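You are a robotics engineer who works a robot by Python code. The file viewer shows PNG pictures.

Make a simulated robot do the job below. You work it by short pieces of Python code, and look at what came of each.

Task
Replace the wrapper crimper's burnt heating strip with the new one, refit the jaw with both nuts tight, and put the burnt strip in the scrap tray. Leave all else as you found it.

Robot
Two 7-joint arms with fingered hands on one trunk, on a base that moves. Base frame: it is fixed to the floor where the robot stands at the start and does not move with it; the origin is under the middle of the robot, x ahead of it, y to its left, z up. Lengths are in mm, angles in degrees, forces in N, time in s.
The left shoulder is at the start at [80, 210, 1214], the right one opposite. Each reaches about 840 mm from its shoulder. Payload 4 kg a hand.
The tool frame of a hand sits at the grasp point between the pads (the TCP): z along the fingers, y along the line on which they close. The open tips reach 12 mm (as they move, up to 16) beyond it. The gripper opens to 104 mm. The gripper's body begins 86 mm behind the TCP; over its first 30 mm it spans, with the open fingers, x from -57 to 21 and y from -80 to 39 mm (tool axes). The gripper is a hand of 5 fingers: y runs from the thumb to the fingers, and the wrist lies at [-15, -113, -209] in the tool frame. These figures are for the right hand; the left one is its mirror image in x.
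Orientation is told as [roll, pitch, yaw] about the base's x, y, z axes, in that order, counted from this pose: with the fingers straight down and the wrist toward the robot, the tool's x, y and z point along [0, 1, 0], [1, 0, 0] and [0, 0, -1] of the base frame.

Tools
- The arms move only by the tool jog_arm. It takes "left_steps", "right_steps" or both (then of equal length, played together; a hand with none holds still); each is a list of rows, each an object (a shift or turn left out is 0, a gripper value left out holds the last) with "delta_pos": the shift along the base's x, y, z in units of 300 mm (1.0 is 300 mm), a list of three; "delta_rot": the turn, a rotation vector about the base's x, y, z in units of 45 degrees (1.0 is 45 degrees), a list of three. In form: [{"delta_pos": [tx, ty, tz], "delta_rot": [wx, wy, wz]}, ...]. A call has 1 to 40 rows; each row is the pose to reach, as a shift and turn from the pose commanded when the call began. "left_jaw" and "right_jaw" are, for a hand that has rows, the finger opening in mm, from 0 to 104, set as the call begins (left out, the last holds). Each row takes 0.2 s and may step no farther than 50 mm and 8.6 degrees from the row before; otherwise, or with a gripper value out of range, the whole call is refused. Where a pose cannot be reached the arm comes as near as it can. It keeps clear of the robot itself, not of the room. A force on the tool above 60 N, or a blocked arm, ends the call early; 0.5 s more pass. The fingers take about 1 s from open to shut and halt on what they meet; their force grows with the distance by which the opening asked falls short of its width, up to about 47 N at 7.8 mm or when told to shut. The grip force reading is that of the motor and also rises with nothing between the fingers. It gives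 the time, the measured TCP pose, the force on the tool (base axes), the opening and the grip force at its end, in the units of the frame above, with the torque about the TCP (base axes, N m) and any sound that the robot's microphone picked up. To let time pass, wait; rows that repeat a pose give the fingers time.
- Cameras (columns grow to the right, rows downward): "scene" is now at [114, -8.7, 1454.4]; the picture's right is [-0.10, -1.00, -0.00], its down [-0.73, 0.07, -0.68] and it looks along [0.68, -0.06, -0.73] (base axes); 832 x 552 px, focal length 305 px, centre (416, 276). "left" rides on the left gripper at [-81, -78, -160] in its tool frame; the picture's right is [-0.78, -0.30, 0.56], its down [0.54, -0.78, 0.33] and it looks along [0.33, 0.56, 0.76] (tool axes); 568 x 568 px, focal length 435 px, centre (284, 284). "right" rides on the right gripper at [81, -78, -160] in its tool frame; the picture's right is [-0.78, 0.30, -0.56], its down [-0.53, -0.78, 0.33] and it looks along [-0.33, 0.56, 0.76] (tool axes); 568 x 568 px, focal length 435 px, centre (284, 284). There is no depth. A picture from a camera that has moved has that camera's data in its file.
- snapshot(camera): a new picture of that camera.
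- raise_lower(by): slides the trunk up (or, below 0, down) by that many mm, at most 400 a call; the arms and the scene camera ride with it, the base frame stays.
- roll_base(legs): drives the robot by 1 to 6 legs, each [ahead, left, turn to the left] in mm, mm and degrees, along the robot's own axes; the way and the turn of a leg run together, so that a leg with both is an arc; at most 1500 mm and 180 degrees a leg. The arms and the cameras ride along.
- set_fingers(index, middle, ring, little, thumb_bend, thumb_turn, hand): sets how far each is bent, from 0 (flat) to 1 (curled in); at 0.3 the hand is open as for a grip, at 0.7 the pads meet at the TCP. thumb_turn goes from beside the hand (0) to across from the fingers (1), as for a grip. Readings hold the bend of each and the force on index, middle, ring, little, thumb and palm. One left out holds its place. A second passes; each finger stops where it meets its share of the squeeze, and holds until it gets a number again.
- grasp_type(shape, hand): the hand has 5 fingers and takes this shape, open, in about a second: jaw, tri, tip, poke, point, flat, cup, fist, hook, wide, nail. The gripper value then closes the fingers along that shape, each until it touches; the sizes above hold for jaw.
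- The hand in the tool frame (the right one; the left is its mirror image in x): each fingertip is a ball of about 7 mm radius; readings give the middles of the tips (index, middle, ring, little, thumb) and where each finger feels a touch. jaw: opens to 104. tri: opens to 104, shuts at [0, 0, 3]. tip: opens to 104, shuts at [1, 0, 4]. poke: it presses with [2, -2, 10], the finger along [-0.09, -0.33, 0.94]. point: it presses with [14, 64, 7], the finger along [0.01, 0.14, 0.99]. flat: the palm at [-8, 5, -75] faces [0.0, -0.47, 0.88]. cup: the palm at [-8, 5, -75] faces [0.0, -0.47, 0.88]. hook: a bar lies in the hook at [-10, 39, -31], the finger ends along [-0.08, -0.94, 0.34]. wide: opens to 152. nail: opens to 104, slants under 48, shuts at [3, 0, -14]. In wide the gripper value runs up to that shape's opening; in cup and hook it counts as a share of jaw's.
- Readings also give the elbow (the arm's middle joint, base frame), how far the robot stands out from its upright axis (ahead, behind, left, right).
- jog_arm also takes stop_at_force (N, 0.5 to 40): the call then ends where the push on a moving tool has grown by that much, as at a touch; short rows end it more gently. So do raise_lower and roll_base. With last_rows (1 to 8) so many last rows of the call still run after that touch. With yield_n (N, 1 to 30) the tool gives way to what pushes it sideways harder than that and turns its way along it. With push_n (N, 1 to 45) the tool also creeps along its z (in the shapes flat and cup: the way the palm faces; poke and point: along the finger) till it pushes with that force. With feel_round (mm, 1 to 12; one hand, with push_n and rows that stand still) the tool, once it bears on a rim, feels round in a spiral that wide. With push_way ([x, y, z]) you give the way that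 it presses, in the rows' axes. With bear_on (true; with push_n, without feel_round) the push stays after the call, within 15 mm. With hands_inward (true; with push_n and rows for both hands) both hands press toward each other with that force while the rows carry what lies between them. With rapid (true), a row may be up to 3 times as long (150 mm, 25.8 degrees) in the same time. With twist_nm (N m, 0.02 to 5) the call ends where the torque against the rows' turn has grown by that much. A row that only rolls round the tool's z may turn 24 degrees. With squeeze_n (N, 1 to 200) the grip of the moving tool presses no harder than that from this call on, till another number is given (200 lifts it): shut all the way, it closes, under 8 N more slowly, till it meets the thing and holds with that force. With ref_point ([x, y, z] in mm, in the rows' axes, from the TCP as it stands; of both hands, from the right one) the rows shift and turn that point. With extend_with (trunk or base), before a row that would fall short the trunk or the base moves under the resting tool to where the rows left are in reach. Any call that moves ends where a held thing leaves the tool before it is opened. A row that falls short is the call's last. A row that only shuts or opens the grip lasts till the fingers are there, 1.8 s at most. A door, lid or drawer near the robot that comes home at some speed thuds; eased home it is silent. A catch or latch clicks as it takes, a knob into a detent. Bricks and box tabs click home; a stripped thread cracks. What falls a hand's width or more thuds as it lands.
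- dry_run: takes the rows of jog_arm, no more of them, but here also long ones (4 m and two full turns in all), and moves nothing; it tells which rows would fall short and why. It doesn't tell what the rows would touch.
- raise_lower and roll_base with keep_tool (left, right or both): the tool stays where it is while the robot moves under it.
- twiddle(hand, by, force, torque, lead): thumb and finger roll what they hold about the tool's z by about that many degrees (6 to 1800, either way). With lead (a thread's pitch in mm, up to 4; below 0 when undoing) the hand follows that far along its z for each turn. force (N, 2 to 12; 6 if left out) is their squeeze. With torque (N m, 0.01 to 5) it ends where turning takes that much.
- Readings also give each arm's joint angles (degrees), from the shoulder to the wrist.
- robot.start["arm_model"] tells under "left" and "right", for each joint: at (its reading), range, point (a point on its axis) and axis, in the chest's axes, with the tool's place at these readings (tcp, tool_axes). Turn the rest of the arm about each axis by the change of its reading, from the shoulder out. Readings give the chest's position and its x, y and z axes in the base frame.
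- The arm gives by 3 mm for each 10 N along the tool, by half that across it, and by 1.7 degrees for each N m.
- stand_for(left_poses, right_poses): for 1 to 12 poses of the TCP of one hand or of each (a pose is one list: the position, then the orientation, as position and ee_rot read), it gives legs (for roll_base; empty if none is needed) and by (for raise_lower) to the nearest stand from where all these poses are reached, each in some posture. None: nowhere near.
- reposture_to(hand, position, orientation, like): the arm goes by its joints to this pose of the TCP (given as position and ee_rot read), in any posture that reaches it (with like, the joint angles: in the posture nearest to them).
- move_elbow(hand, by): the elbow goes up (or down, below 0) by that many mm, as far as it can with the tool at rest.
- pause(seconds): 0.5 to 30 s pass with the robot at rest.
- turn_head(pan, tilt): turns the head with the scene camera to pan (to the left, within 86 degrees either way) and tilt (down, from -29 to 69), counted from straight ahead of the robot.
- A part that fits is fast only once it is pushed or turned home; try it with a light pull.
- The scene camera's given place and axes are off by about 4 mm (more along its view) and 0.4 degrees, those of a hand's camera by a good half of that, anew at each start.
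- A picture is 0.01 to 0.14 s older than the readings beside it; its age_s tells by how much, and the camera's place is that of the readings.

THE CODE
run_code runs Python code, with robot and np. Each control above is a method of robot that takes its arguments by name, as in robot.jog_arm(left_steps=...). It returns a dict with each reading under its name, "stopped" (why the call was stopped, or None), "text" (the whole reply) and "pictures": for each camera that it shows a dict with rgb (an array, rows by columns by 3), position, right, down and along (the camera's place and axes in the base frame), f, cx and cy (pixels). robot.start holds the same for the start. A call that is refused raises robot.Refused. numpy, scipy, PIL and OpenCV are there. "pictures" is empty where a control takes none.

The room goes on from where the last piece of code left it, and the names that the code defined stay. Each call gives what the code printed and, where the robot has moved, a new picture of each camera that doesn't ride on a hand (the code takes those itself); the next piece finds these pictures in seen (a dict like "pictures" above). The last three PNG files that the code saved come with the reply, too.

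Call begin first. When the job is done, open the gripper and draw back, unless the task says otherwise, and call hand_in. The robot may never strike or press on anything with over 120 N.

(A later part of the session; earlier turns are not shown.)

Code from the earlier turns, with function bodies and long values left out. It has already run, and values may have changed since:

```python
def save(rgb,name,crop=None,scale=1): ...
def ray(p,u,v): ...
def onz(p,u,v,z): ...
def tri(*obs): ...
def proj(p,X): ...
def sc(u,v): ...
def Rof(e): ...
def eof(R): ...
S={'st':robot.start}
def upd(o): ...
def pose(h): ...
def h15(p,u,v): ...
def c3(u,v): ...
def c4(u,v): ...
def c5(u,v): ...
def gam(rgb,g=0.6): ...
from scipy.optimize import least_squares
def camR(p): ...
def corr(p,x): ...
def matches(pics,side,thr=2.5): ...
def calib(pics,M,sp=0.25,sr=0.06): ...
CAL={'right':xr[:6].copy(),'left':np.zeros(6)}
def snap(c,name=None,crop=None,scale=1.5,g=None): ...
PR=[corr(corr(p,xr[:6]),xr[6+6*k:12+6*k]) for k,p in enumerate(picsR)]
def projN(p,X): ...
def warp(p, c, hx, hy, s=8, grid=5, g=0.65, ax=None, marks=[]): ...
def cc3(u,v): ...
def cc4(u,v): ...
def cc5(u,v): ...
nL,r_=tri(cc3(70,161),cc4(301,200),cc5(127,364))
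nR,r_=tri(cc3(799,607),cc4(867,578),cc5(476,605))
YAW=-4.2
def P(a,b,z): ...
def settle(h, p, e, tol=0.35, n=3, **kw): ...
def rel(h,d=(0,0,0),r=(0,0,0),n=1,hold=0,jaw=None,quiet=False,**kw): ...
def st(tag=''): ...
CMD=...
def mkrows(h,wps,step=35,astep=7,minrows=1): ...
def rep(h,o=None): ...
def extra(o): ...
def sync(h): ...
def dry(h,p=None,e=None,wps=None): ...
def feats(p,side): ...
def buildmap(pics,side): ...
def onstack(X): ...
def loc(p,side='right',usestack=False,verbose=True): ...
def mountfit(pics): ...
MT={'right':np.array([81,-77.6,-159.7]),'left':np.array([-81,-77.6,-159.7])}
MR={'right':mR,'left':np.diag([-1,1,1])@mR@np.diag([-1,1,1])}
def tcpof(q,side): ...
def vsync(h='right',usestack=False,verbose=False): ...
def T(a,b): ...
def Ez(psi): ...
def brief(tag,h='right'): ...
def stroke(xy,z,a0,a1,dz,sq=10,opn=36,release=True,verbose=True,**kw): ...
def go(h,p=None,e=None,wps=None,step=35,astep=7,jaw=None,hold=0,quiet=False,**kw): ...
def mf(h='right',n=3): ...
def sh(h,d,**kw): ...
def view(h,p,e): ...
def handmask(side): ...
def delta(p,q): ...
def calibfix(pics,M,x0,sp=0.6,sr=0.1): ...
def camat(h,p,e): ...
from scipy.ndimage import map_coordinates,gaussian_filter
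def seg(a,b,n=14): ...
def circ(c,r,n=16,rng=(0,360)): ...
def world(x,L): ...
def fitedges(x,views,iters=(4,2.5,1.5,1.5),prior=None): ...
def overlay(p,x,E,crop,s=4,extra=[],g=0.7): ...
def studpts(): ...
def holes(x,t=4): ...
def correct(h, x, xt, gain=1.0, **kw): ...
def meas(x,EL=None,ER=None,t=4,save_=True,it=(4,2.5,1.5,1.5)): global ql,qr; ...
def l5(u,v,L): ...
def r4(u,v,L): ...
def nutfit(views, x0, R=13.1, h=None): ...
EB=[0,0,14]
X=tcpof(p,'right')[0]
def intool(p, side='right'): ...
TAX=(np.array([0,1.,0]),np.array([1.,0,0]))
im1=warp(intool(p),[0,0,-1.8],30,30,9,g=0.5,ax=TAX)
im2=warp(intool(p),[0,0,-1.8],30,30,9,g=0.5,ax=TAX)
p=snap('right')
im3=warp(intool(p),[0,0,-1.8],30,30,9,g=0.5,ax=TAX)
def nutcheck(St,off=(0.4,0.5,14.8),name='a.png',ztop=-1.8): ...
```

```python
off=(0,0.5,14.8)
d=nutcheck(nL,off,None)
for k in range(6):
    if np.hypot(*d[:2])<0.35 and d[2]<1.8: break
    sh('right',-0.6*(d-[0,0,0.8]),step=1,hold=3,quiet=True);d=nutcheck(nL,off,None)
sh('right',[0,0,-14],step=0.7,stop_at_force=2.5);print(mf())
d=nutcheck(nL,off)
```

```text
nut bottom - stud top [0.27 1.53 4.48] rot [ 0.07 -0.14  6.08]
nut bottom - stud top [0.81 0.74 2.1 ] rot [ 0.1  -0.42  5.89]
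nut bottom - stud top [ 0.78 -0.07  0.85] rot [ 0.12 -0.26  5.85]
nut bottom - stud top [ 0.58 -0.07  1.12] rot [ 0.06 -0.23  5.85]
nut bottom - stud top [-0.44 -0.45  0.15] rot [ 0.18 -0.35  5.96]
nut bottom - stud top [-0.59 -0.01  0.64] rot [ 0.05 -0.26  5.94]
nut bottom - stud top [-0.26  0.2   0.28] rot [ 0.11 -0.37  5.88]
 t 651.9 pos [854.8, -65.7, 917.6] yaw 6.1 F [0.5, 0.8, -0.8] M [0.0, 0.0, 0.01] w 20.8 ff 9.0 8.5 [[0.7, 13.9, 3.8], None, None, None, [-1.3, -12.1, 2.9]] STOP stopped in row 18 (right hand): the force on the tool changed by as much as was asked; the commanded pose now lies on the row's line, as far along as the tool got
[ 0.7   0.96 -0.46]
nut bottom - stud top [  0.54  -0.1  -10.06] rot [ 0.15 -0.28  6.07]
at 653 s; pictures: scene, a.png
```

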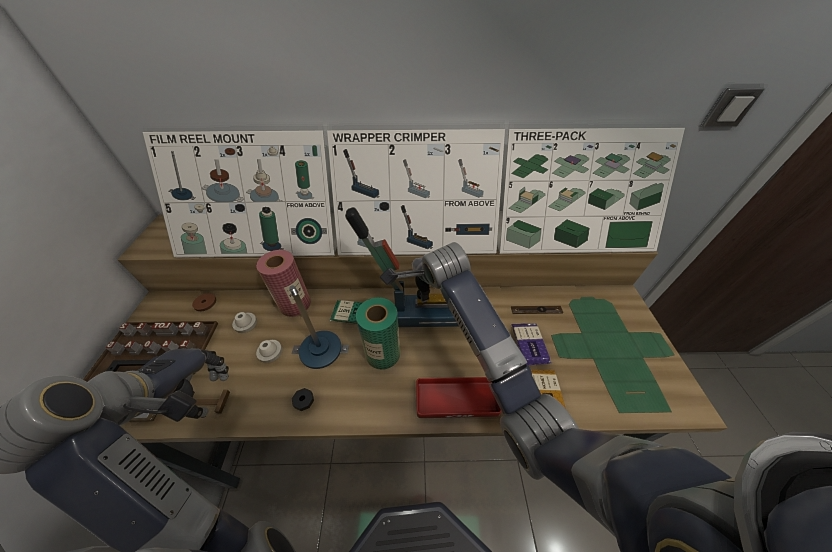

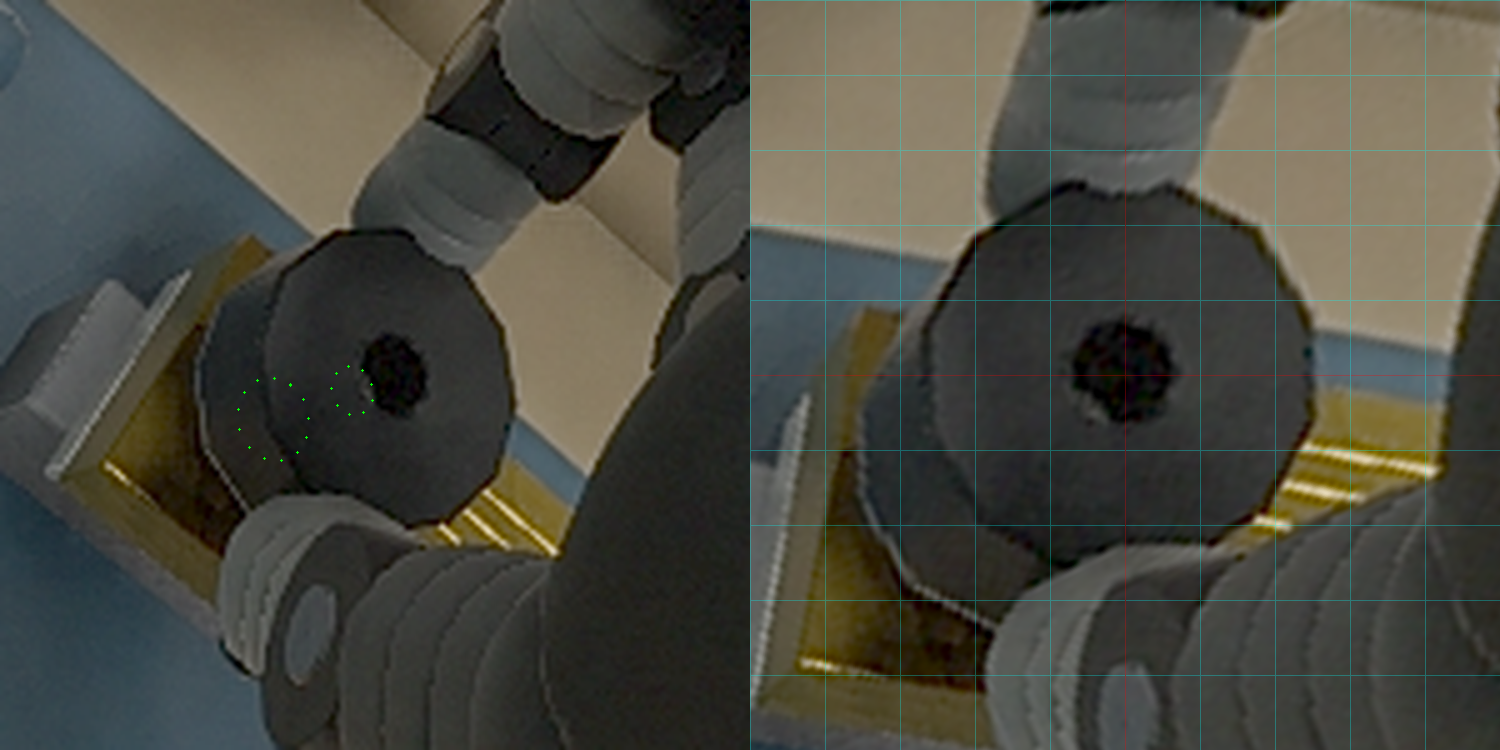

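```python
CMD['right'][0]=np.array([nL[0]-0.2,nL[1]-0.2,917.1])
go('right',[nL[0],nL[1],917.0],Ez(70),astep=6,hold=2);print(S['st']['right_mean force'])
sh('right',[0,0,-0.8],hold=3);print(S['st']['right_mean force'])
o=go('right',[nL[0],nL[1],916.0],Ez(-5),astep=5,twist_nm=0.12);print(mf())
def tight(xy,z,a0,a1,press=0.0,sq=9,tw=0.12,opn=36,astep=6,release=True):
    go('right',[xy[0],xy[1],z+press],Ez(a0),astep=12,quiet=True,hold=1)
    go('right',jaw=0,squeeze_n=sq,hold=3,quiet=True)
    if press: go('right',[xy[0],xy[1],z],None,hold=1,quiet=True)
    o=go('right',[xy[0],xy[1],z-(a0-a1)/360],Ez(a1),astep=astep,twist_nm=tw)
    if release and not o['stopped']: go('right',jaw=opn,hold=2,quiet=True)
    return o
go('right',jaw=36,hold=2,quiet=True)
zL=916.0;tl=75
for k in range(5):
    o=tight(nL,zL,70,-5,press=0.8);zL-=75/360;tl+=75
    if o['stopped']: break
q=loc(snap('right'));save(np.hstack([warp(q,nL+[0,0,dz],20,20,12,g=0.5) for dz in (2,3,4)]),'a.png');print(tl)
```

```text
t 655.4 pos [852.5, -62.9, 917.4] yaw 65.9 F [-4.6, 0.6, 0.3] M [-0.01, 0.03, -0.15] w 20.4 ff 7.5 11.6 [[0.8, 11.0, 3.4], None, None, None, [1.5, -14.3, 2.7]] 
[-5.44, 1.52, 0.49]
 t 656.3 pos [852.5, -62.9, 917.2] yaw 65.9 F [-5.3, 0.6, 1.5] M [-0.01, 0.03, -0.14] w 21.8 ff 7.7 11.7 [[-0.1, 11.0, 4.0], None, None, None, [1.0, -14.0, 2.9]] 
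[-5.51, 1.78, 0.75]
 t 659.7 pos [855.9, -61.4, 916.7] yaw -8.6 F [0.6, 4.8, 0.6] M [0.01, -0.01, 0.03] w 21.2 ff 10.1 8.5 [[-0.5, 11.4, 4.4], None, None, None, [-1.6, -12.0, 2.7]] 
[1.54 4.44 0.34]
 t 670.0 pos [854.0, -66.6, 917.5] yaw -9.3 F [0.3, -1.5, 0.1] M [0.01, -0.03, 0.06] w 22.2 ff 8.1 8.0 [[-0.6, 12.8, 4.2], None, None, None, [1.1, -12.8, 2.4]] 
 t 678.9 pos [855.0, -65.8, 916.4] yaw -9.5 F [0.7, -2.4, 2.2] M [-0.01, 0.01, 0.0] w 22.2 ff 8.9 8.2 [[1.5, 11.6, 4.0], None, None, None, [0.0, -14.1, 3.1]] 
 t 688.1 pos [857.0, -66.1, 917.2] yaw -9.0 F [1.3, 0.9, 0.8] M [0.0, 0.02, 0.03] w 23.8 ff 8.1 6.5 [[0.4, 12.6, 3.7], None, None, None, [-0.3, -14.9, 2.9]] 
 t 697.4 pos [856.6, -66.8, 916.5] yaw -9.3 F [0.9, -1.0, 1.9] M [-0.01, -0.02, 0.03] w 21.8 ff 8.9 8.1 [[0.2, 11.5, 4.5], None, None, None, [-0.4, -13.6, 3.4]] 
 t 706.8 pos [856.5, -66.6, 916.7] yaw -9.2 F [0.1, -1.1, -0.1] M [0.02, 0.0, 0.04] w 21.5 ff 8.6 7.8 [[0.8, 11.9, 3.3], None, None, None, [-1.4, -13.8, 3.5]] 
loc n 106 inl 35 low 0 x [ 0.73 -0.19 -0.06  0.03  0.1  -0.12] tcp [855.8  -65.56 916.21] [ 0.13  0.16 -8.96]
450
at 709 s; pictures: scene, a.png
```

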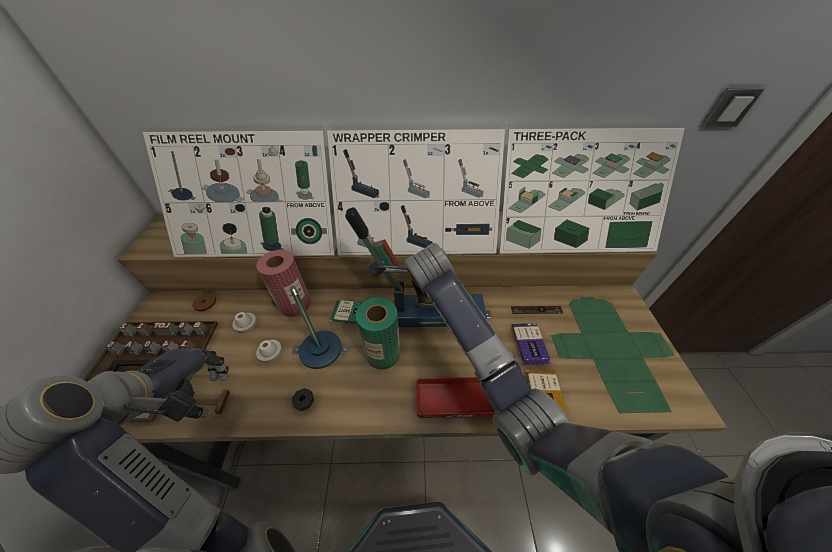

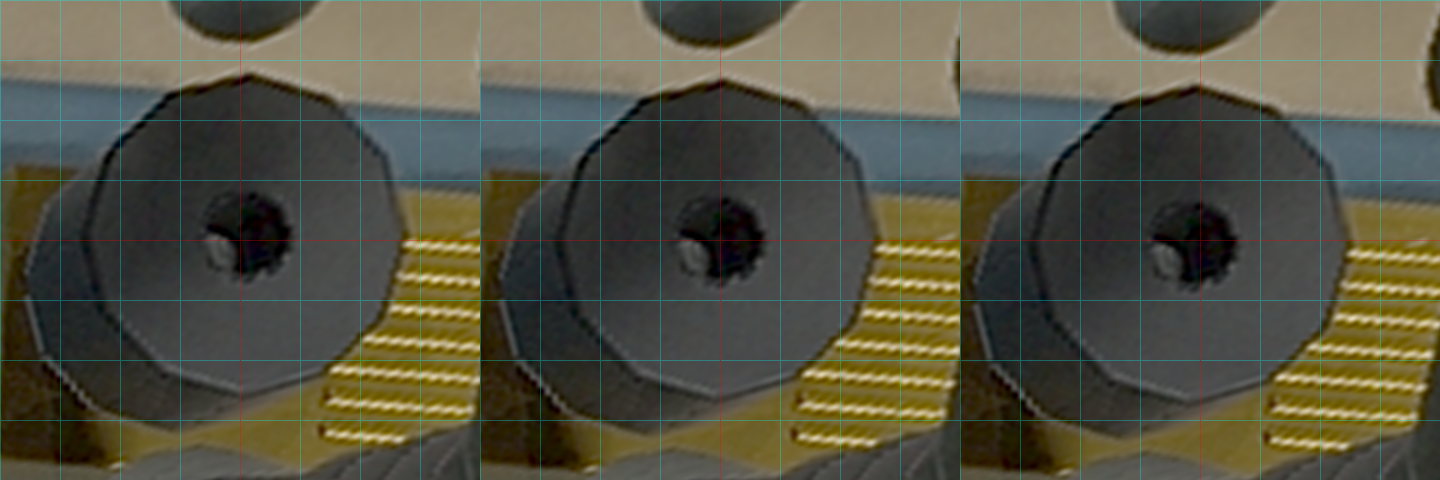

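```python
CMD['right'][0]=CMD['right'][0]+np.array([0.5,0,1.0])
zL=915.4
for k in range(20):
    o=tight(nL,zL,70,-5,press=0.0,tw=0.11);zL=max(zL-75/360,912.6);tl+=75
    if o['stopped']: break
print(tl,S['st']['right_ee_rot'],mf(),S['st']['right_moment'])
p=snap('right');save(np.hstack([warp(p,nL+[0,0,dz],20,20,12,g=0.5) for dz in (0,1)]),'a.png')
```

```text
t 715.8 pos [856.1, -66.9, 914.1] yaw -9.2 F [1.2, -1.0, 1.5] M [0.0, -0.02, 0.02] w 20.5 ff 9.4 8.1 [[0.2, 13.2, 3.9], None, None, None, [0.9, -13.7, 2.7]] 
 t 724.1 pos [855.7, -65.4, 914.3] yaw -9.3 F [0.1, -1.4, 2.0] M [0.01, -0.01, 0.04] w 23.4 ff 8.1 7.8 [[0.7, 12.9, 3.6], None, None, None, [-0.6, -14.0, 2.8]] 
 t 732.7 pos [854.8, -66.0, 915.7] yaw -9.3 F [0.6, -1.2, 0.2] M [0.03, 0.01, 0.02] w 21.5 ff 8.3 8.1 [[-1.1, 12.0, 3.8], None, None, None, [0.9, -14.2, 2.4]] 
 t 741.4 pos [855.1, -66.6, 914.2] yaw -9.2 F [-0.2, -2.3, 0.5] M [-0.01, 0.02, 0.05] w 20.7 ff 8.8 7.9 [[0.0, 12.8, 3.7], None, None, None, [0.7, -12.5, 3.3]] 
 t 750.6 pos [854.9, -65.0, 913.9] yaw -8.9 F [0.7, 0.0, 0.3] M [-0.03, 0.0, 0.05] w 23.0 ff 5.7 4.8 [[-0.9, 13.0, 3.3], None, None, None, [-1.6, -13.9, 2.8]] 
 t 759.0 pos [854.6, -65.2, 914.4] yaw -9.0 F [2.5, 1.1, 1.7] M [-0.02, -0.02, 0.02] w 21.5 ff 9.9 7.3 [[0.1, 12.8, 4.1], None, None, None, [0.5, -12.6, 3.0]] 
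 t 767.6 pos [854.4, -65.3, 914.3] yaw -9.1 F [0.7, -1.3, 0.4] M [-0.01, -0.01, 0.0] w 19.1 ff 9.1 8.1 [[-0.7, 13.3, 4.4], None, None, None, [-1.3, -12.8, 2.1]] 
 t 775.7 pos [854.9, -67.5, 912.9] yaw -9.2 F [0.2, -1.2, -0.2] M [-0.03, -0.02, 0.03] w 23.4 ff 6.8 7.2 [[-0.2, 13.2, 4.5], None, None, None, [1.6, -14.2, 2.5]] 
 t 784.1 pos [856.3, -65.7, 913.1] yaw -9.3 F [-0.3, -1.6, 0.0] M [-0.01, 0.01, 0.03] w 23.1 ff 8.3 8.0 [[0.0, 13.1, 4.6], None, None, None, [1.5, -13.3, 3.1]] 
 t 792.6 pos [854.4, -66.4, 913.3] yaw -9.4 F [0.7, 1.0, 0.1] M [0.0, -0.04, 0.04] w 22.9 ff 8.2 7.8 [[0.4, 12.9, 4.3], None, None, None, [0.5, -14.1, 2.7]] 
 t 801.3 pos [854.5, -64.6, 912.9] yaw -9.5 F [1.3, -0.9, -0.1] M [-0.06, -0.01, 0.03] w 19.6 ff 9.1 8.3 [[0.5, 13.5, 4.5], None, None, None, [0.1, -13.9, 2.7]] 
 t 809.7 pos [854.5, -65.8, 913.7] yaw -9.0 F [1.5, 1.5, -0.3] M [0.0, -0.04, 0.01] w 20.0 ff 9.5 8.3 [[-1.4, 13.2, 4.2], None, None, None, [-0.7, -13.4, 3.7]] 
 t 817.8 pos [856.1, -67.5, 912.8] yaw -9.0 F [2.6, -1.7, 1.2] M [-0.01, -0.03, 0.01] w 18.1 ff 9.9 7.5 [[-0.3, 12.2, 5.1], None, None, None, [-0.4, -13.8, 3.5]] 
 t 827.0 pos [854.9, -66.6, 912.9] yaw -9.0 F [-0.8, -0.7, -0.1] M [-0.01, -0.01, 0.11] w 20.1 ff 8.0 8.4 [[0.1, 12.4, 4.3], None, None, None, [-0.8, -14.9, 3.1]] 
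 t 836.0 pos [855.4, -66.1, 913.0] yaw 28.9 F [0.7, 2.0, -0.3] M [0.0, 0.02, 0.12] w 21.1 ff 9.3 7.4 [[0.8, 11.8, 3.8], None, None, None, [0.9, -14.2, 3.0]] STOP stopped in row 7 (right hand): the torque grew by the amount asked; the commanded pose is now the measured one
1575 [0.4, -0.1, 28.9] [ 1.23  1.24 -0.04] [0.03, -0.05, 0.1]
at 837 s; pictures: scene, a.png
```

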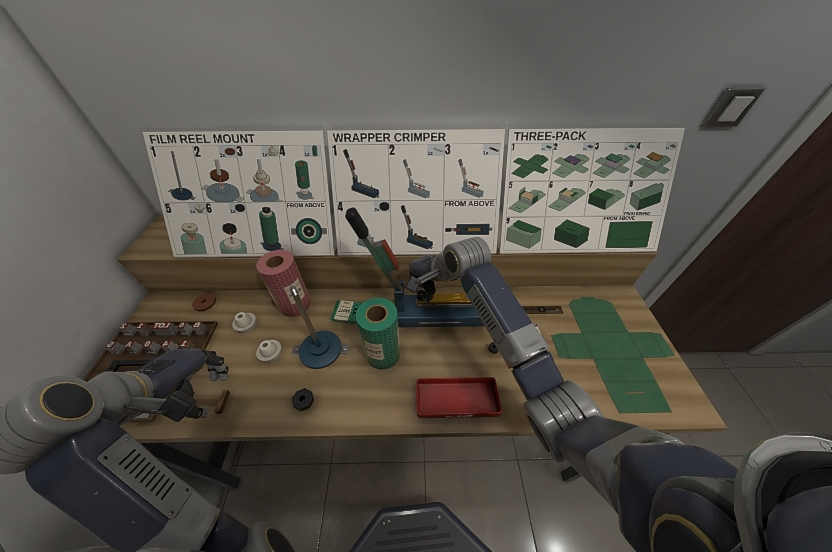

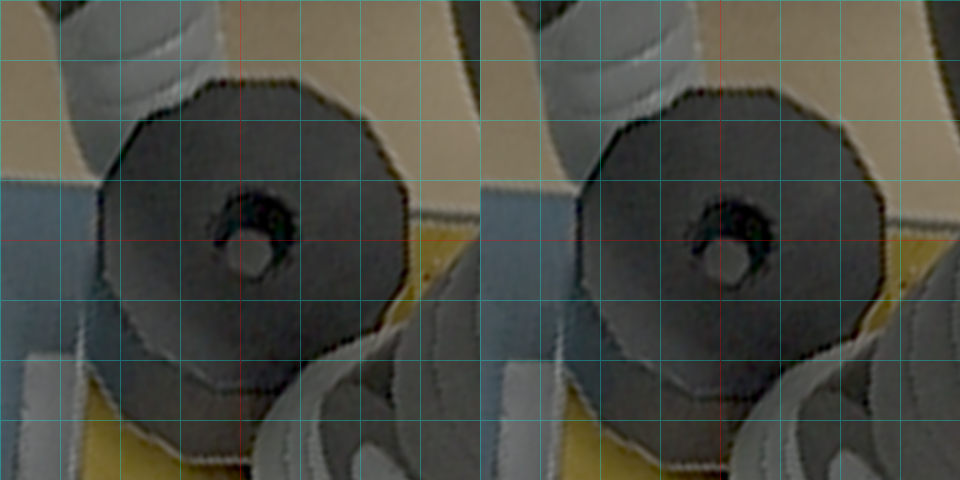

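```python
def nutang(p,X,show=False):
    s=16;im=warp(p,X,18,18,s,grid=0,g=0.5).astype(float);g=gaussian_filter(im,(1.5,1.5,0))
    c=np.array([18.*s,18.*s]);th=np.radians(np.arange(0,360,2.));r=np.arange(10.5,15.5,0.05)
    for it in range(3):
        # angle counted from +x (up) toward +y (left)
        rr=c[0]-s*r[None]*np.cos(th)[:,None];cc=c[1]-s*r[None]*np.sin(th)[:,None]
        pr=np.stack([map_coordinates(g[...,k],[rr-.5,cc-.5],order=1) for k in range(3)],-1).sum(-1)
        gr=pr[:,8:]-pr[:,:-8];k=gr.argmax(1);re=r[4:-4][k];w=gr.max(1)>45
        def res(x): 
            a=(th-x[3])%(np.pi/6)-np.pi/12
            return (x[2]*np.cos(np.pi/12)/np.cos(a)+x[0]*np.cos(th)+x[1]*np.sin(th)-re)[w]
        best=min((least_squares(res,[0,0,13.1,a0],loss='cauchy',f_scale=0.08) for a0 in np.radians([0,7.5,15,22.5])),key=lambda z:z.cost)
        c=c-s*best.x[:2]
    return np.degrees(best.x[3])%30,(18*s-c)/s,best.x[2],int(w.sum())
def mz(n=6):
    v=[]
    for i in range(n): v.append(go('right',hold=0,quiet=True)['right_moment'][2])
    return np.mean(v)
print(nutang(PR[1],nL),nutang(PR[8],nR))
print(nutang(snap('right'),nL),mz())
psi=eof(CMD['right'][1])[2]-YAW
for k in range(4):
    psi-=7
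    o=go('right',[nL[0],nL[1],912.6],Ez(psi),astep=3,quiet=True,hold=1);extra_=[l for l in o['text'].split('\n') if 'sound' in l or 'heard' in l]
    print(round(psi,1),'Mz',round(mz(),3),nutang(snap('right'),nL),S['st']['right_finger forces'],S['st']['right_touch'],extra_)
```

```text
(np.float64(2.23365746531173), array([ 0.18, -0.09]), np.float64(13.540883026646913), 103) (np.float64(1.393950834154122), array([-0.11, -0.04]), np.float64(13.58101154275058), 127)
(np.float64(15.040457643934744), array([ 0.37, -1.09]), np.float64(13.471253545835024), 151) 0.09499999999999999
26.1 Mz 0.117 (np.float64(11.020002303108965), array([0.59, 0.64]), np.float64(13.527385318173335), 151) [8.4, 0.0, 0.1, 0.0, 7.8, 0.0] [[-0.3, 12.2, 4.7], None, None, None, [1.2, -14.1, 2.4]] []
19.1 Mz 0.143 (np.float64(7.835045468860386), array([ 0.94, -1.26]), np.float64(13.586697094384816), 151) [8.6, 0.0, 0.0, 0.0, 9.0, 0.0] [[-0.9, 11.9, 4.1], None, None, None, [-0.4, -13.6, 3.1]] []
12.1 Mz 0.153 (np.float64(1.0233659634665315), array([-0.7 ,  0.73]), np.float64(13.4310678560525), 154) [9.6, 0.0, 0.0, 0.0, 9.3, 0.0] [[-0.2, 12.3, 4.1], None, None, None, [1.4, -14.4, 3.2]] []
5.1 Mz 0.157 (np.float64(25.599726166028805), array([-0.52,  0.12]), np.float64(13.638482305328996), 155) [9.4, 0.0, 0.0, 0.1, 9.8, 0.0] [[-1.2, 11.7, 4.2], None, None, None, [0.2, -14.1, 2.9]] []
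at 850 s; pictures: scene
```

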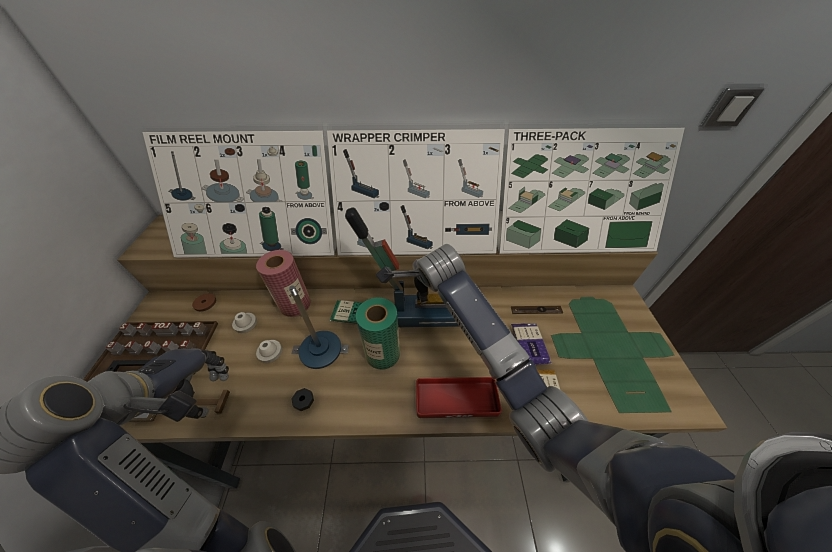

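```python
def flatpsi(ang,near=65):
    y=ang+15-YAW; return y+30*np.round((near-y)/30)
def creep(N,sq,tmax,steps=8,da=7,z=912.6,near=58):
    go('right',jaw=36,hold=2,quiet=True)
    a=nutang(snap('right'),N)[0];psi=flatpsi(a,near);print('angle free',round(a,1),'psi',round(psi,1))
    go('right',[N[0],N[1],z],Ez(psi),astep=10,quiet=True,hold=1)
    go('right',jaw=0,squeeze_n=sq,hold=4,quiet=True)
    last=nutang(snap('right'),N)[0];tot=0
    for k in range(steps):
        psi-=da
        if psi<-8: break
        o=go('right',[N[0],N[1],z],Ez(psi),astep=3,quiet=True,hold=1);ex_=[l for l in o['text'].split('\n') if l.split(':')[0] not in robot.start and not l.startswith(('left','right'))]
        m=mz();a=nutang(snap('right'),N)[0];d=(last-a+15)%30-15;last=a;tot+=d
        print(round(psi,1),'Mz',round(m,3),'nut moved',round(d,1),'total',round(tot,1),'ang',round(a,1),S['st']['right_finger forces'][0],S['st']['right_finger forces'][4],S['st']['right_force'],ex_)
        if m>tmax: break
creep(nL,14,0.25)
```

```text
angle free 26.3 psi 45.5
38.5 Mz 0.097 nut moved -0.0 total -0.0 ang 26.2 13.7 13.0 [0.2, 0.3, -0.6] []
31.5 Mz 0.17 nut moved 3.4 total 3.3 ang 22.8 13.5 15.1 [-1.0, -1.5, 0.6] []
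24.5 Mz 0.183 nut moved 7.9 total 11.2 ang 14.9 14.0 15.3 [0.2, -1.8, 1.5] []
17.5 Mz 0.2 nut moved 5.7 total 17.0 ang 9.2 13.3 16.2 [-2.9, -1.8, 0.0] []
10.5 Mz 0.115 nut moved 4.6 total 21.6 ang 4.5 10.0 13.6 [-1.2, -5.6, -0.3] []
3.5 Mz 0.132 nut moved -0.2 total 21.4 ang 4.7 10.4 14.7 [-2.0, -4.3, 0.5] []
-3.5 Mz 0.19 nut moved 0.2 total 21.6 ang 4.5 11.3 16.0 [-2.7, -5.1, 1.9] []
at 876 s; pictures: scene
```

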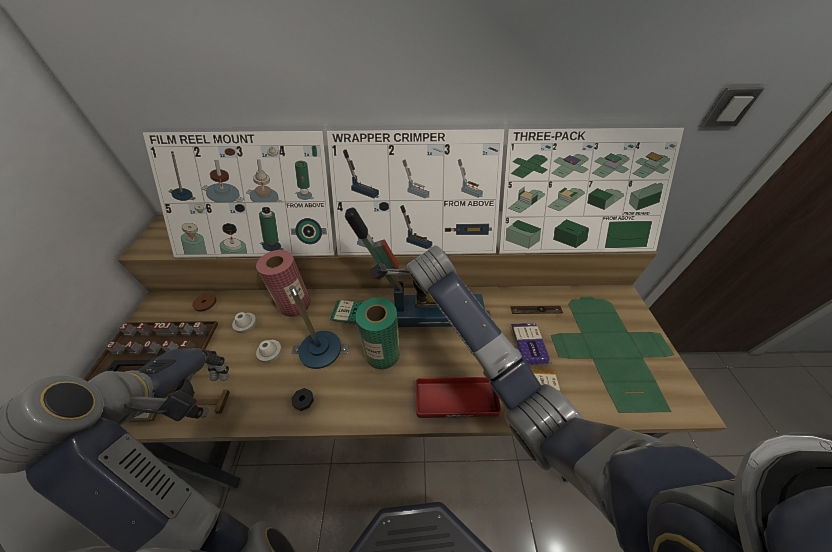

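```python
go('right',jaw=36,hold=3,quiet=True)
go('right',[nL[0],nL[1],912.6],Ez(15),astep=8,hold=3,quiet=True)
q=loc(snap('right'));print(CMD['right'][0],nutang(q,nL))
e=q['tcpv'][0]-CMD['right'][0];CMD['right'][0]=CMD['right'][0]+0.7*e
creep(nL,18,0.25,steps=5,da=6,near=40)
```

```text
loc n 98 inl 34 low 4 x [ 0.37 -0.13 -0.68 -0.07 -0.06 -0.24] tcp [856.19 -66.26 912.5 ] [ 0.12  0.15 10.64]
[855.17 -65.81 912.6 ] (np.float64(4.829813168843216), array([ 0.1 , -0.26]), np.float64(13.547521403063287), 149)
angle free 4.9 psi 54.1
48.1 Mz 0.07 nut moved 3.1 total 3.1 ang 2.3 31.5 0.0 [-7.5, 19.3, -1.2] []
42.1 Mz 0.1 nut moved -3.2 total -0.1 ang 5.5 33.5 0.0 [-7.3, 20.5, 0.1] []
36.1 Mz 0.098 nut moved 0.2 total 0.1 ang 5.3 36.9 0.0 [-7.6, 21.9, 0.1] []
30.1 Mz 0.072 nut moved 2.3 total 2.4 ang 3.0 26.1 0.0 [0.6, 17.3, 0.1] []
24.1 Mz 0.065 nut moved -1.9 total 0.5 ang 4.8 29.7 0.0 [2.0, 18.1, 0.2] []
at 898 s; pictures: scene
```

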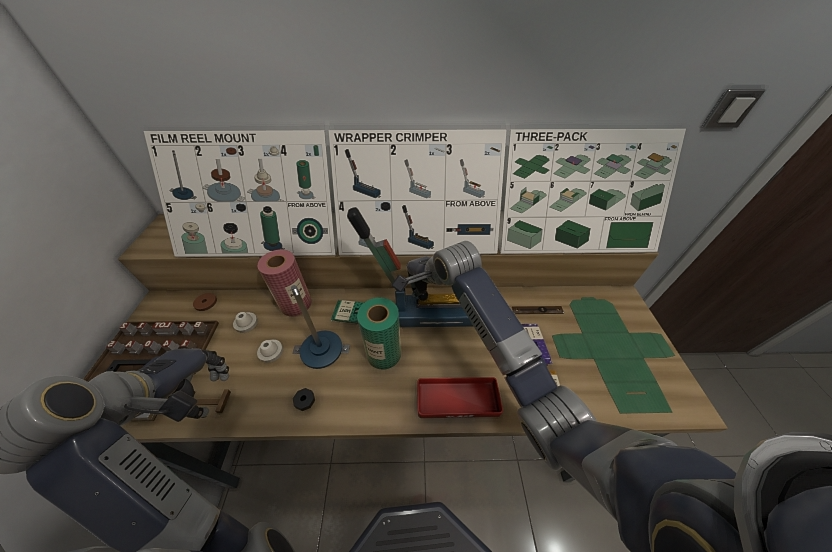

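```python
o=S['st'];print(o['right_fingertips'],o['right_touch'],o['right_bend'],o['right_position'],o['right_gripper_width'],o['right_finger forces'],CMD['right'][0])
p=snap('right','a.png',(130,230,420,520),3,g=0.6)
go('right',jaw=40,hold=4)
print(S['st']['right_fingertips'])
p=snap('right','b.png',(130,230,420,520),3,g=0.6)
```

```text
[[2.8, 6.2, 2.9], [-7.8, -2.3, -59.4], [-25.2, -4.4, -65.6], [-37.8, -5.3, -71.4], [7.7, 3.8, -0.9]] [[1.1, 5.5, 3.1], None, None, None, None] [0.7, 1.0, 1.0, 1.0, 0.78, 0.99] [854.8, -54.3, 914.3] 2.2 [29.7, 0.1, 0.0, 0.0, 0.0, 0.1] [855.17 -65.81 912.6 ]
 t 901.9 pos [853.7, -53.2, 915.0] yaw 19.8 F [-0.6, 0.6, 0.1] M [-0.02, 0.01, 0.05] w 42.3 ff 0.0 0.0 None 
[[0.6, 26.8, 4.4], [-9.6, -4.4, -46.4], [-24.6, -6.3, -55.1], [-37.0, -8.1, -61.9], [-0.4, -27.9, 3.4]]
at 902 s; pictures: scene, a.png, b.png
```

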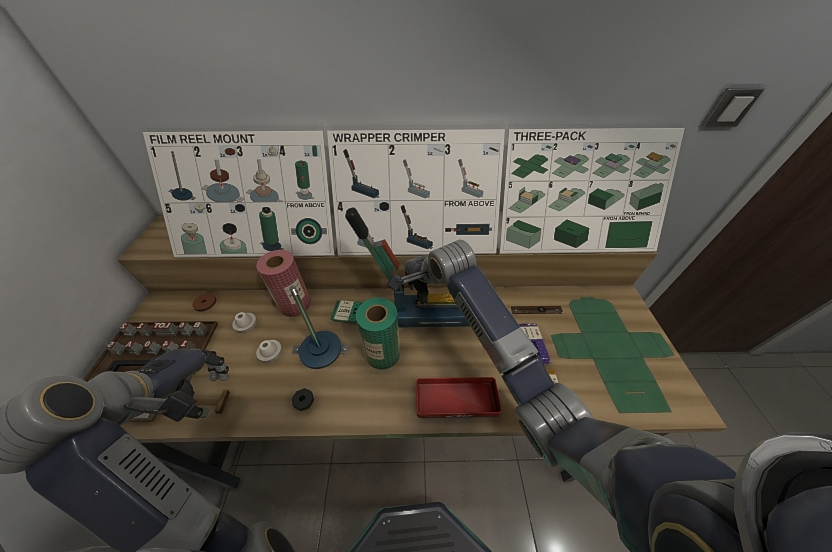

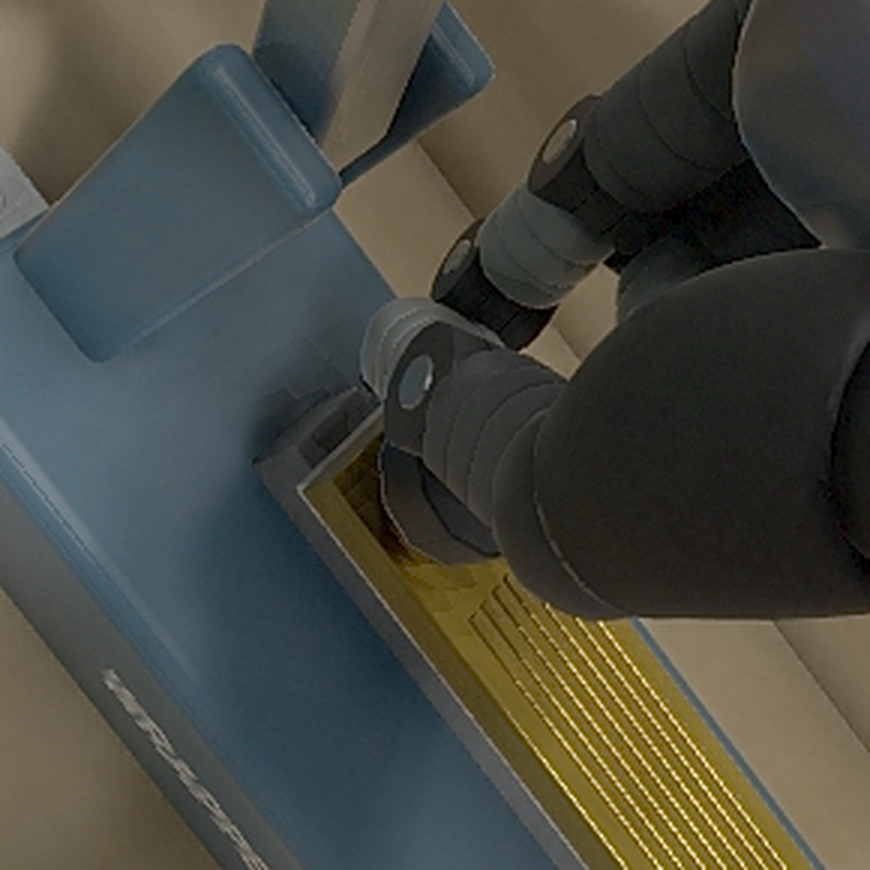

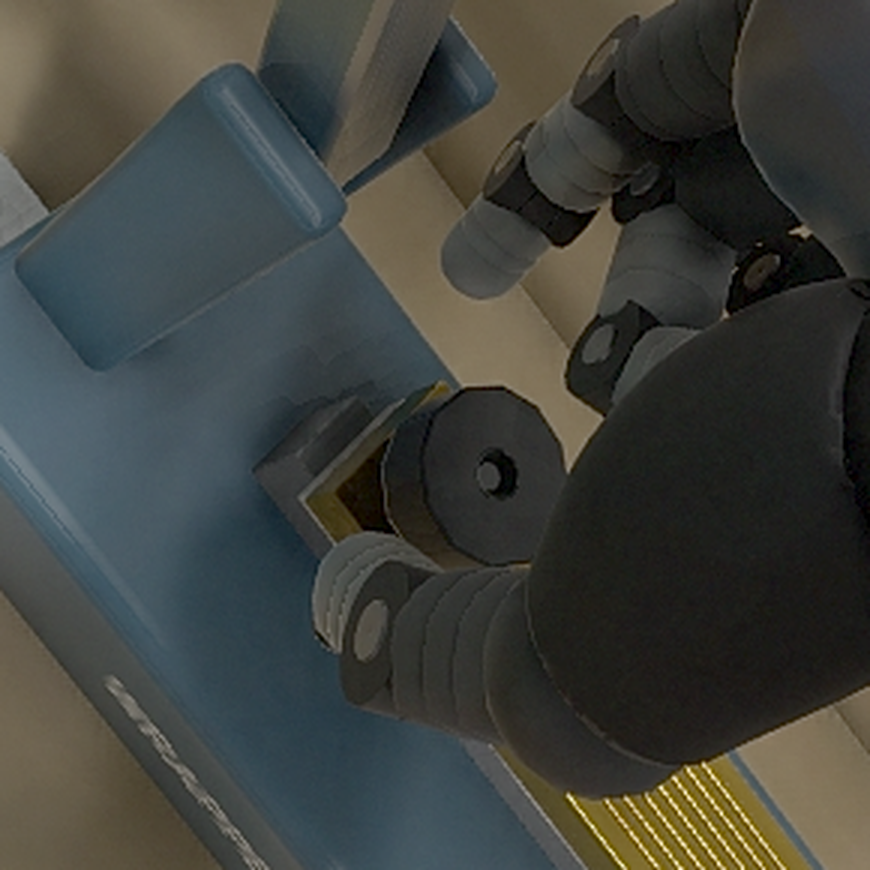

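```python
q=vsync(verbose=True)
go('right',CMD['right'][0]+[0,-4,30],None,step=6,stop_at_force=5)
EA=[0,0,-5]
go('right',wps=[([800,-150,950],Ez(5)),([735,-235,920],EA),([735,-235,860],EA)],step=20,jaw=42,hold=3)
p=snap('right');X=tcpof(p,'right')[0];print(X)
CMD['right'][0]=CMD['right'][0]+0.7*((X+pose('right')[0])/2-CMD['right'][0])
go('right',[734.8,-235,836.0],EA,step=4,stop_at_force=3,hold=2)
p=snap('right');X=tcpof(p,'right')[0];print(X)
save(warp(intool(p),[0,0,-1.8],30,30,12,g=0.5,ax=TAX),'a.png')
```

```text
loc n 95 inl 34 low 3 x [ 0.17  0.2   0.21 -0.04  0.03 -0.01] tcp [855.11 -52.45 915.32] [ 0.29 -0.12 19.68]
 t 903.5 pos [852.5, -68.4, 943.2] yaw 19.8 F [-0.4, 0.5, 0.3] M [0.0, 0.04, -0.05] w 42.3 ff 0.1 0.0 None 
 t 907.2 pos [733.3, -250.1, 859.3] yaw -5.0 F [0.0, -0.4, 0.1] M [-0.04, 0.0, 0.0] w 43.3 ff 0.1 0.1 None 
[ 733.45 -248.62  858.91]
 t 909.2 pos [735.3, -237.6, 833.0] yaw -5.0 F [-0.5, 0.0, 0.4] M [-0.03, -0.03, -0.04] w 43.3 ff 0.0 0.0 None 
[ 735.57 -239.25  833.18]
at 909 s; pictures: scene, a.png
```

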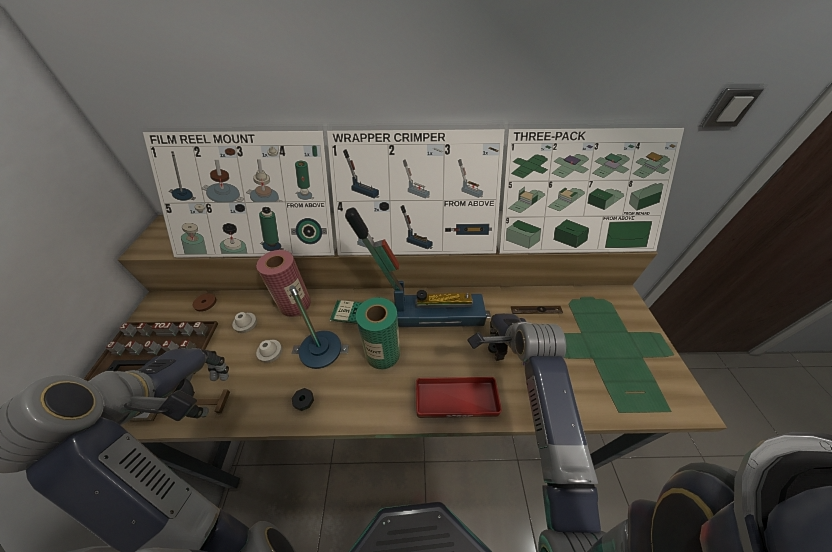

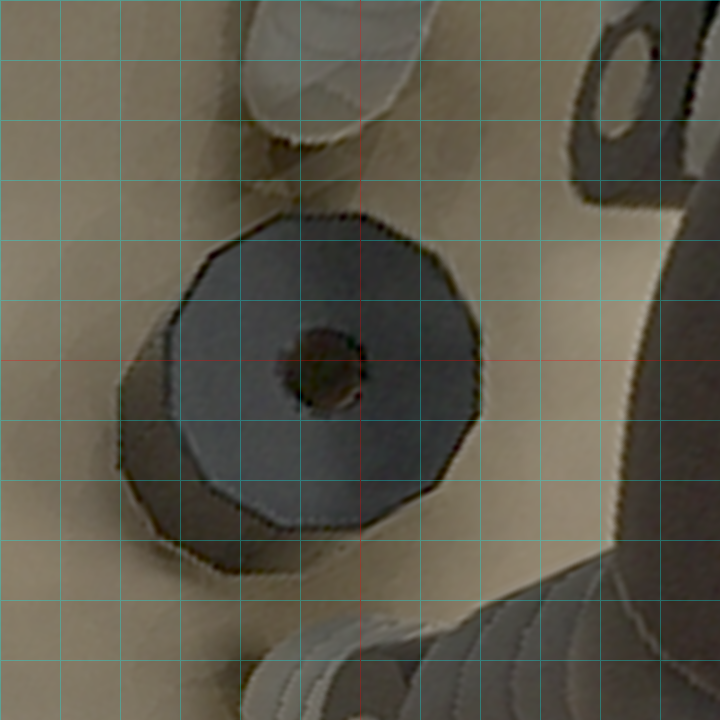

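```python
def nutintool(p,z=-1.8):
    q=intool(p);s=16;im=warp(q,[0,0,z],18,18,s,grid=0,g=0.5,ax=TAX).astype(float)
    return im
CMD['right'][0]=np.array([735.9,-238.8,833.1])
go('right',[734.6,-235.0,836.0],EA,step=1.5,hold=3)
p=snap('right');print(tcpof(p,'right')[0]);im1=warp(intool(p),[0,0,-1.8],30,30,12,g=0.5,ax=TAX);save(im1,'a.png')
```

```text
t 910.7 pos [732.8, -234.4, 836.1] yaw -5.0 F [-0.2, -0.1, 0.3] M [-0.01, 0.0, 0.0] w 43.3 ff 0.0 0.0 None 
[ 735.44 -234.07  836.93]
at 911 s; pictures: scene, a.png
```

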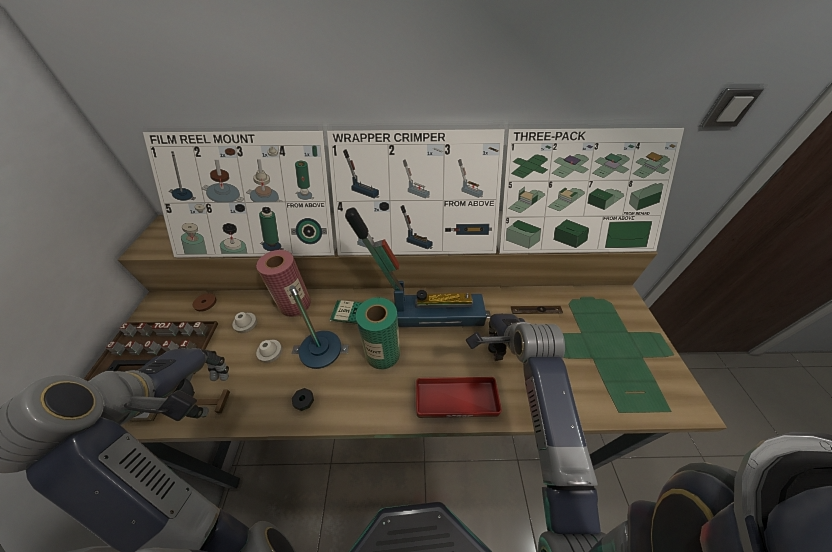

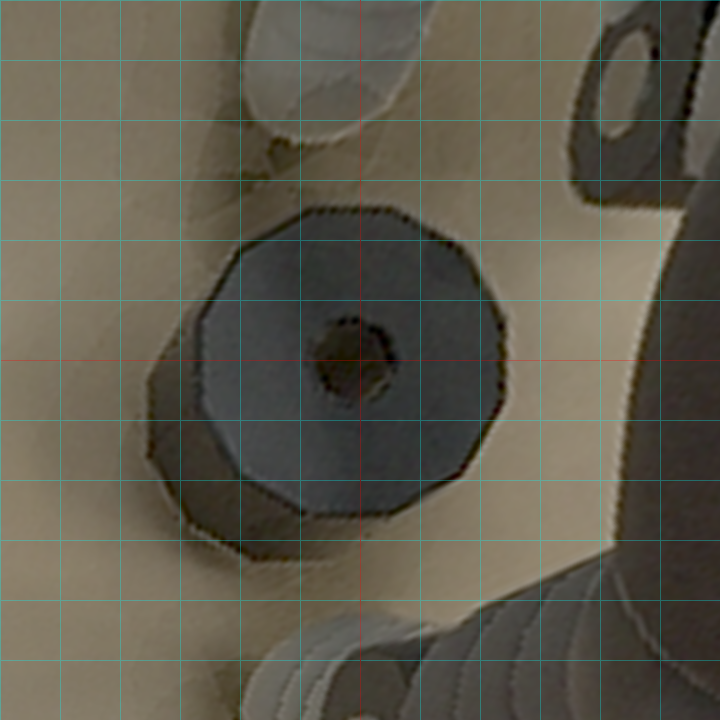

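```python
go('right',jaw=0,squeeze_n=9,hold=4)
sh('right',[0,0,20],step=4,hold=1)
go('right',wps=[([760,-215,945],Ez(10)),([nR[0],nR[1],945],Ez(30)),([nR[0],nR[1],932],Ez(30))],step=15,hold=3)
d=nutcheck(nR,off)
```

```text
t 913.0 pos [732.8, -234.4, 836.0] yaw -5.0 F [0.0, -0.5, -0.1] M [0.04, 0.06, 0.01] w 20.2 ff 8.6 8.5 [[-0.1, 12.2, 4.1], None, None, None, [-0.2, -14.8, 3.3]] 
 t 914.4 pos [733.6, -234.8, 857.3] yaw -5.0 F [0.3, 0.0, 1.1] M [0.01, -0.01, 0.02] w 20.2 ff 8.5 8.5 [[0.0, 12.0, 3.7], None, None, None, [0.1, -14.3, 3.3]] 
 t 918.1 pos [848.6, -181.0, 933.9] yaw 25.9 F [0.5, -0.4, -0.1] M [0.01, 0.04, 0.02] w 22.1 ff 8.2 8.2 [[-0.9, 11.8, 3.7], None, None, None, [-0.4, -14.2, 1.9]] 
nut bottom - stud top [ 1.89 -0.2   6.43] rot [ 0.12 -0.1  25.9 ]
at 918 s; pictures: scene, a.png
```

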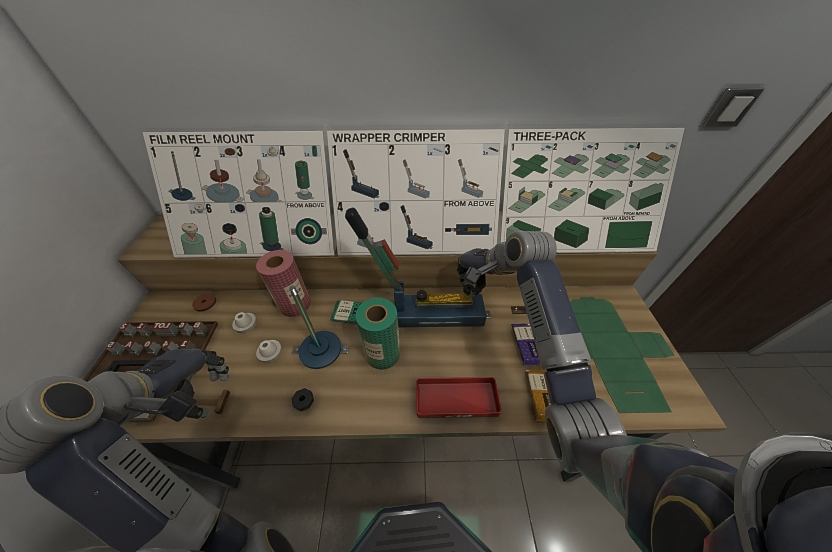

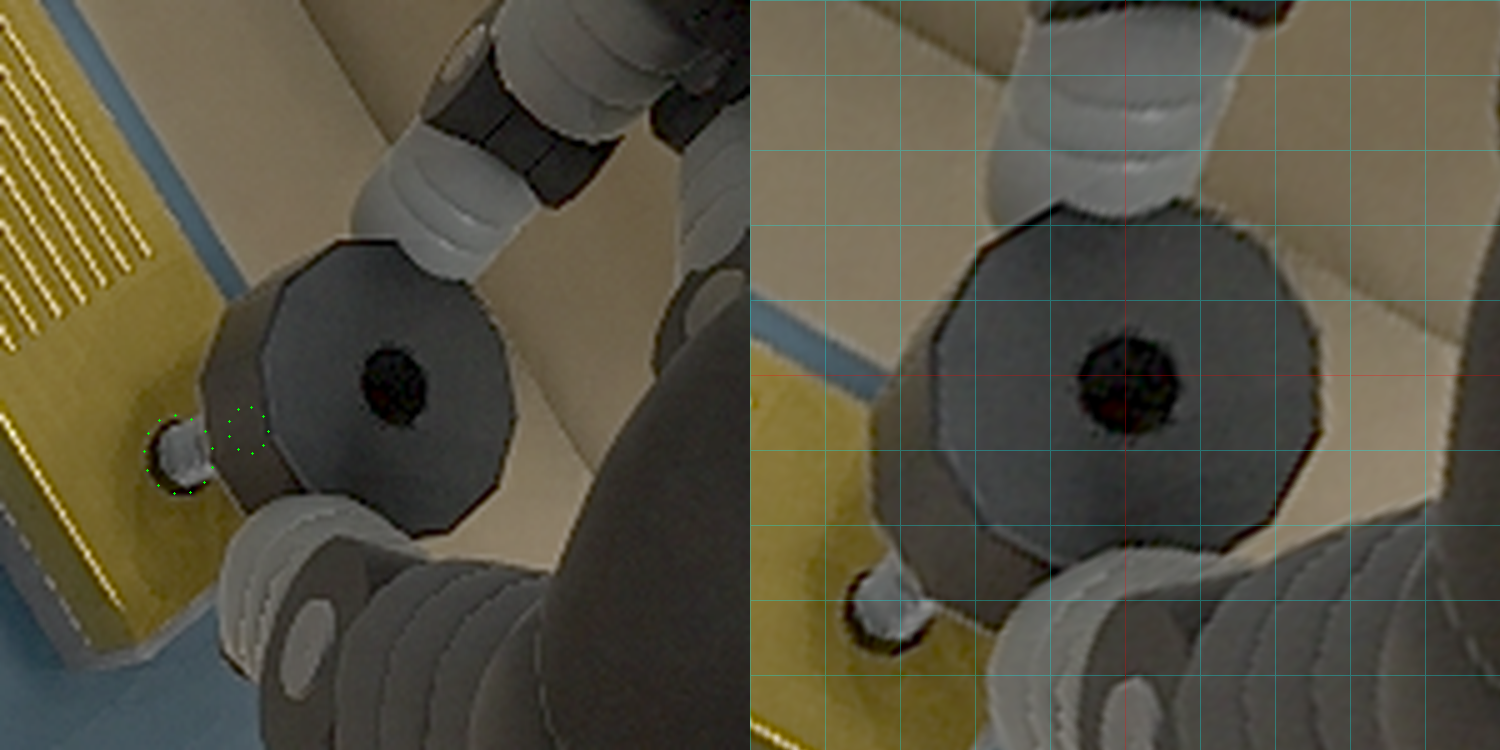

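```python
off=(-0.3,-0.5,15.0)
d=nutcheck(nR,off,None)
for k in range(7):
    if np.hypot(*d[:2])<0.35 and d[2]<1.8: break
    sh('right',-0.55*(d-[0,0,0.8]),step=1,hold=3,quiet=True);d=nutcheck(nR,off,None)
sh('right',[0,0,-14],step=0.7,stop_at_force=2.5);print(mf())
d=nutcheck(nR,off);print(CMD['right'][0])
```

```text
nut bottom - stud top [ 1.13 -0.89  6.21] rot [ 0.15 -0.11 25.91]
nut bottom - stud top [-0.95 -1.04  2.55] rot [ 0.15  0.01 25.81]
nut bottom - stud top [-0.68  0.    1.62] rot [ 0.17 -0.06 25.9 ]
nut bottom - stud top [0.27 0.12 1.1 ] rot [ 0.15 -0.02 25.87]
 t 925.9 pos [847.2, -181.0, 917.1] yaw 25.9 F [1.0, -1.5, 0.1] M [0.0, -0.04, -0.04] w 22.3 ff 8.2 8.6 [[-0.8, 12.2, 4.1], None, None, None, [-0.7, -14.0, 1.7]] STOP stopped in row 19 (right hand): the force on the tool changed by as much as was asked; the commanded pose now lies on the row's line, as far along as the tool got
[-0.32 -0.97  1.06]
nut bottom - stud top [ 0.51  0.39 -9.82] rot [ 0.13 -0.13 25.87]
[ 846.96 -180.19  917.1 ]
at 927 s; pictures: scene, a.png
```

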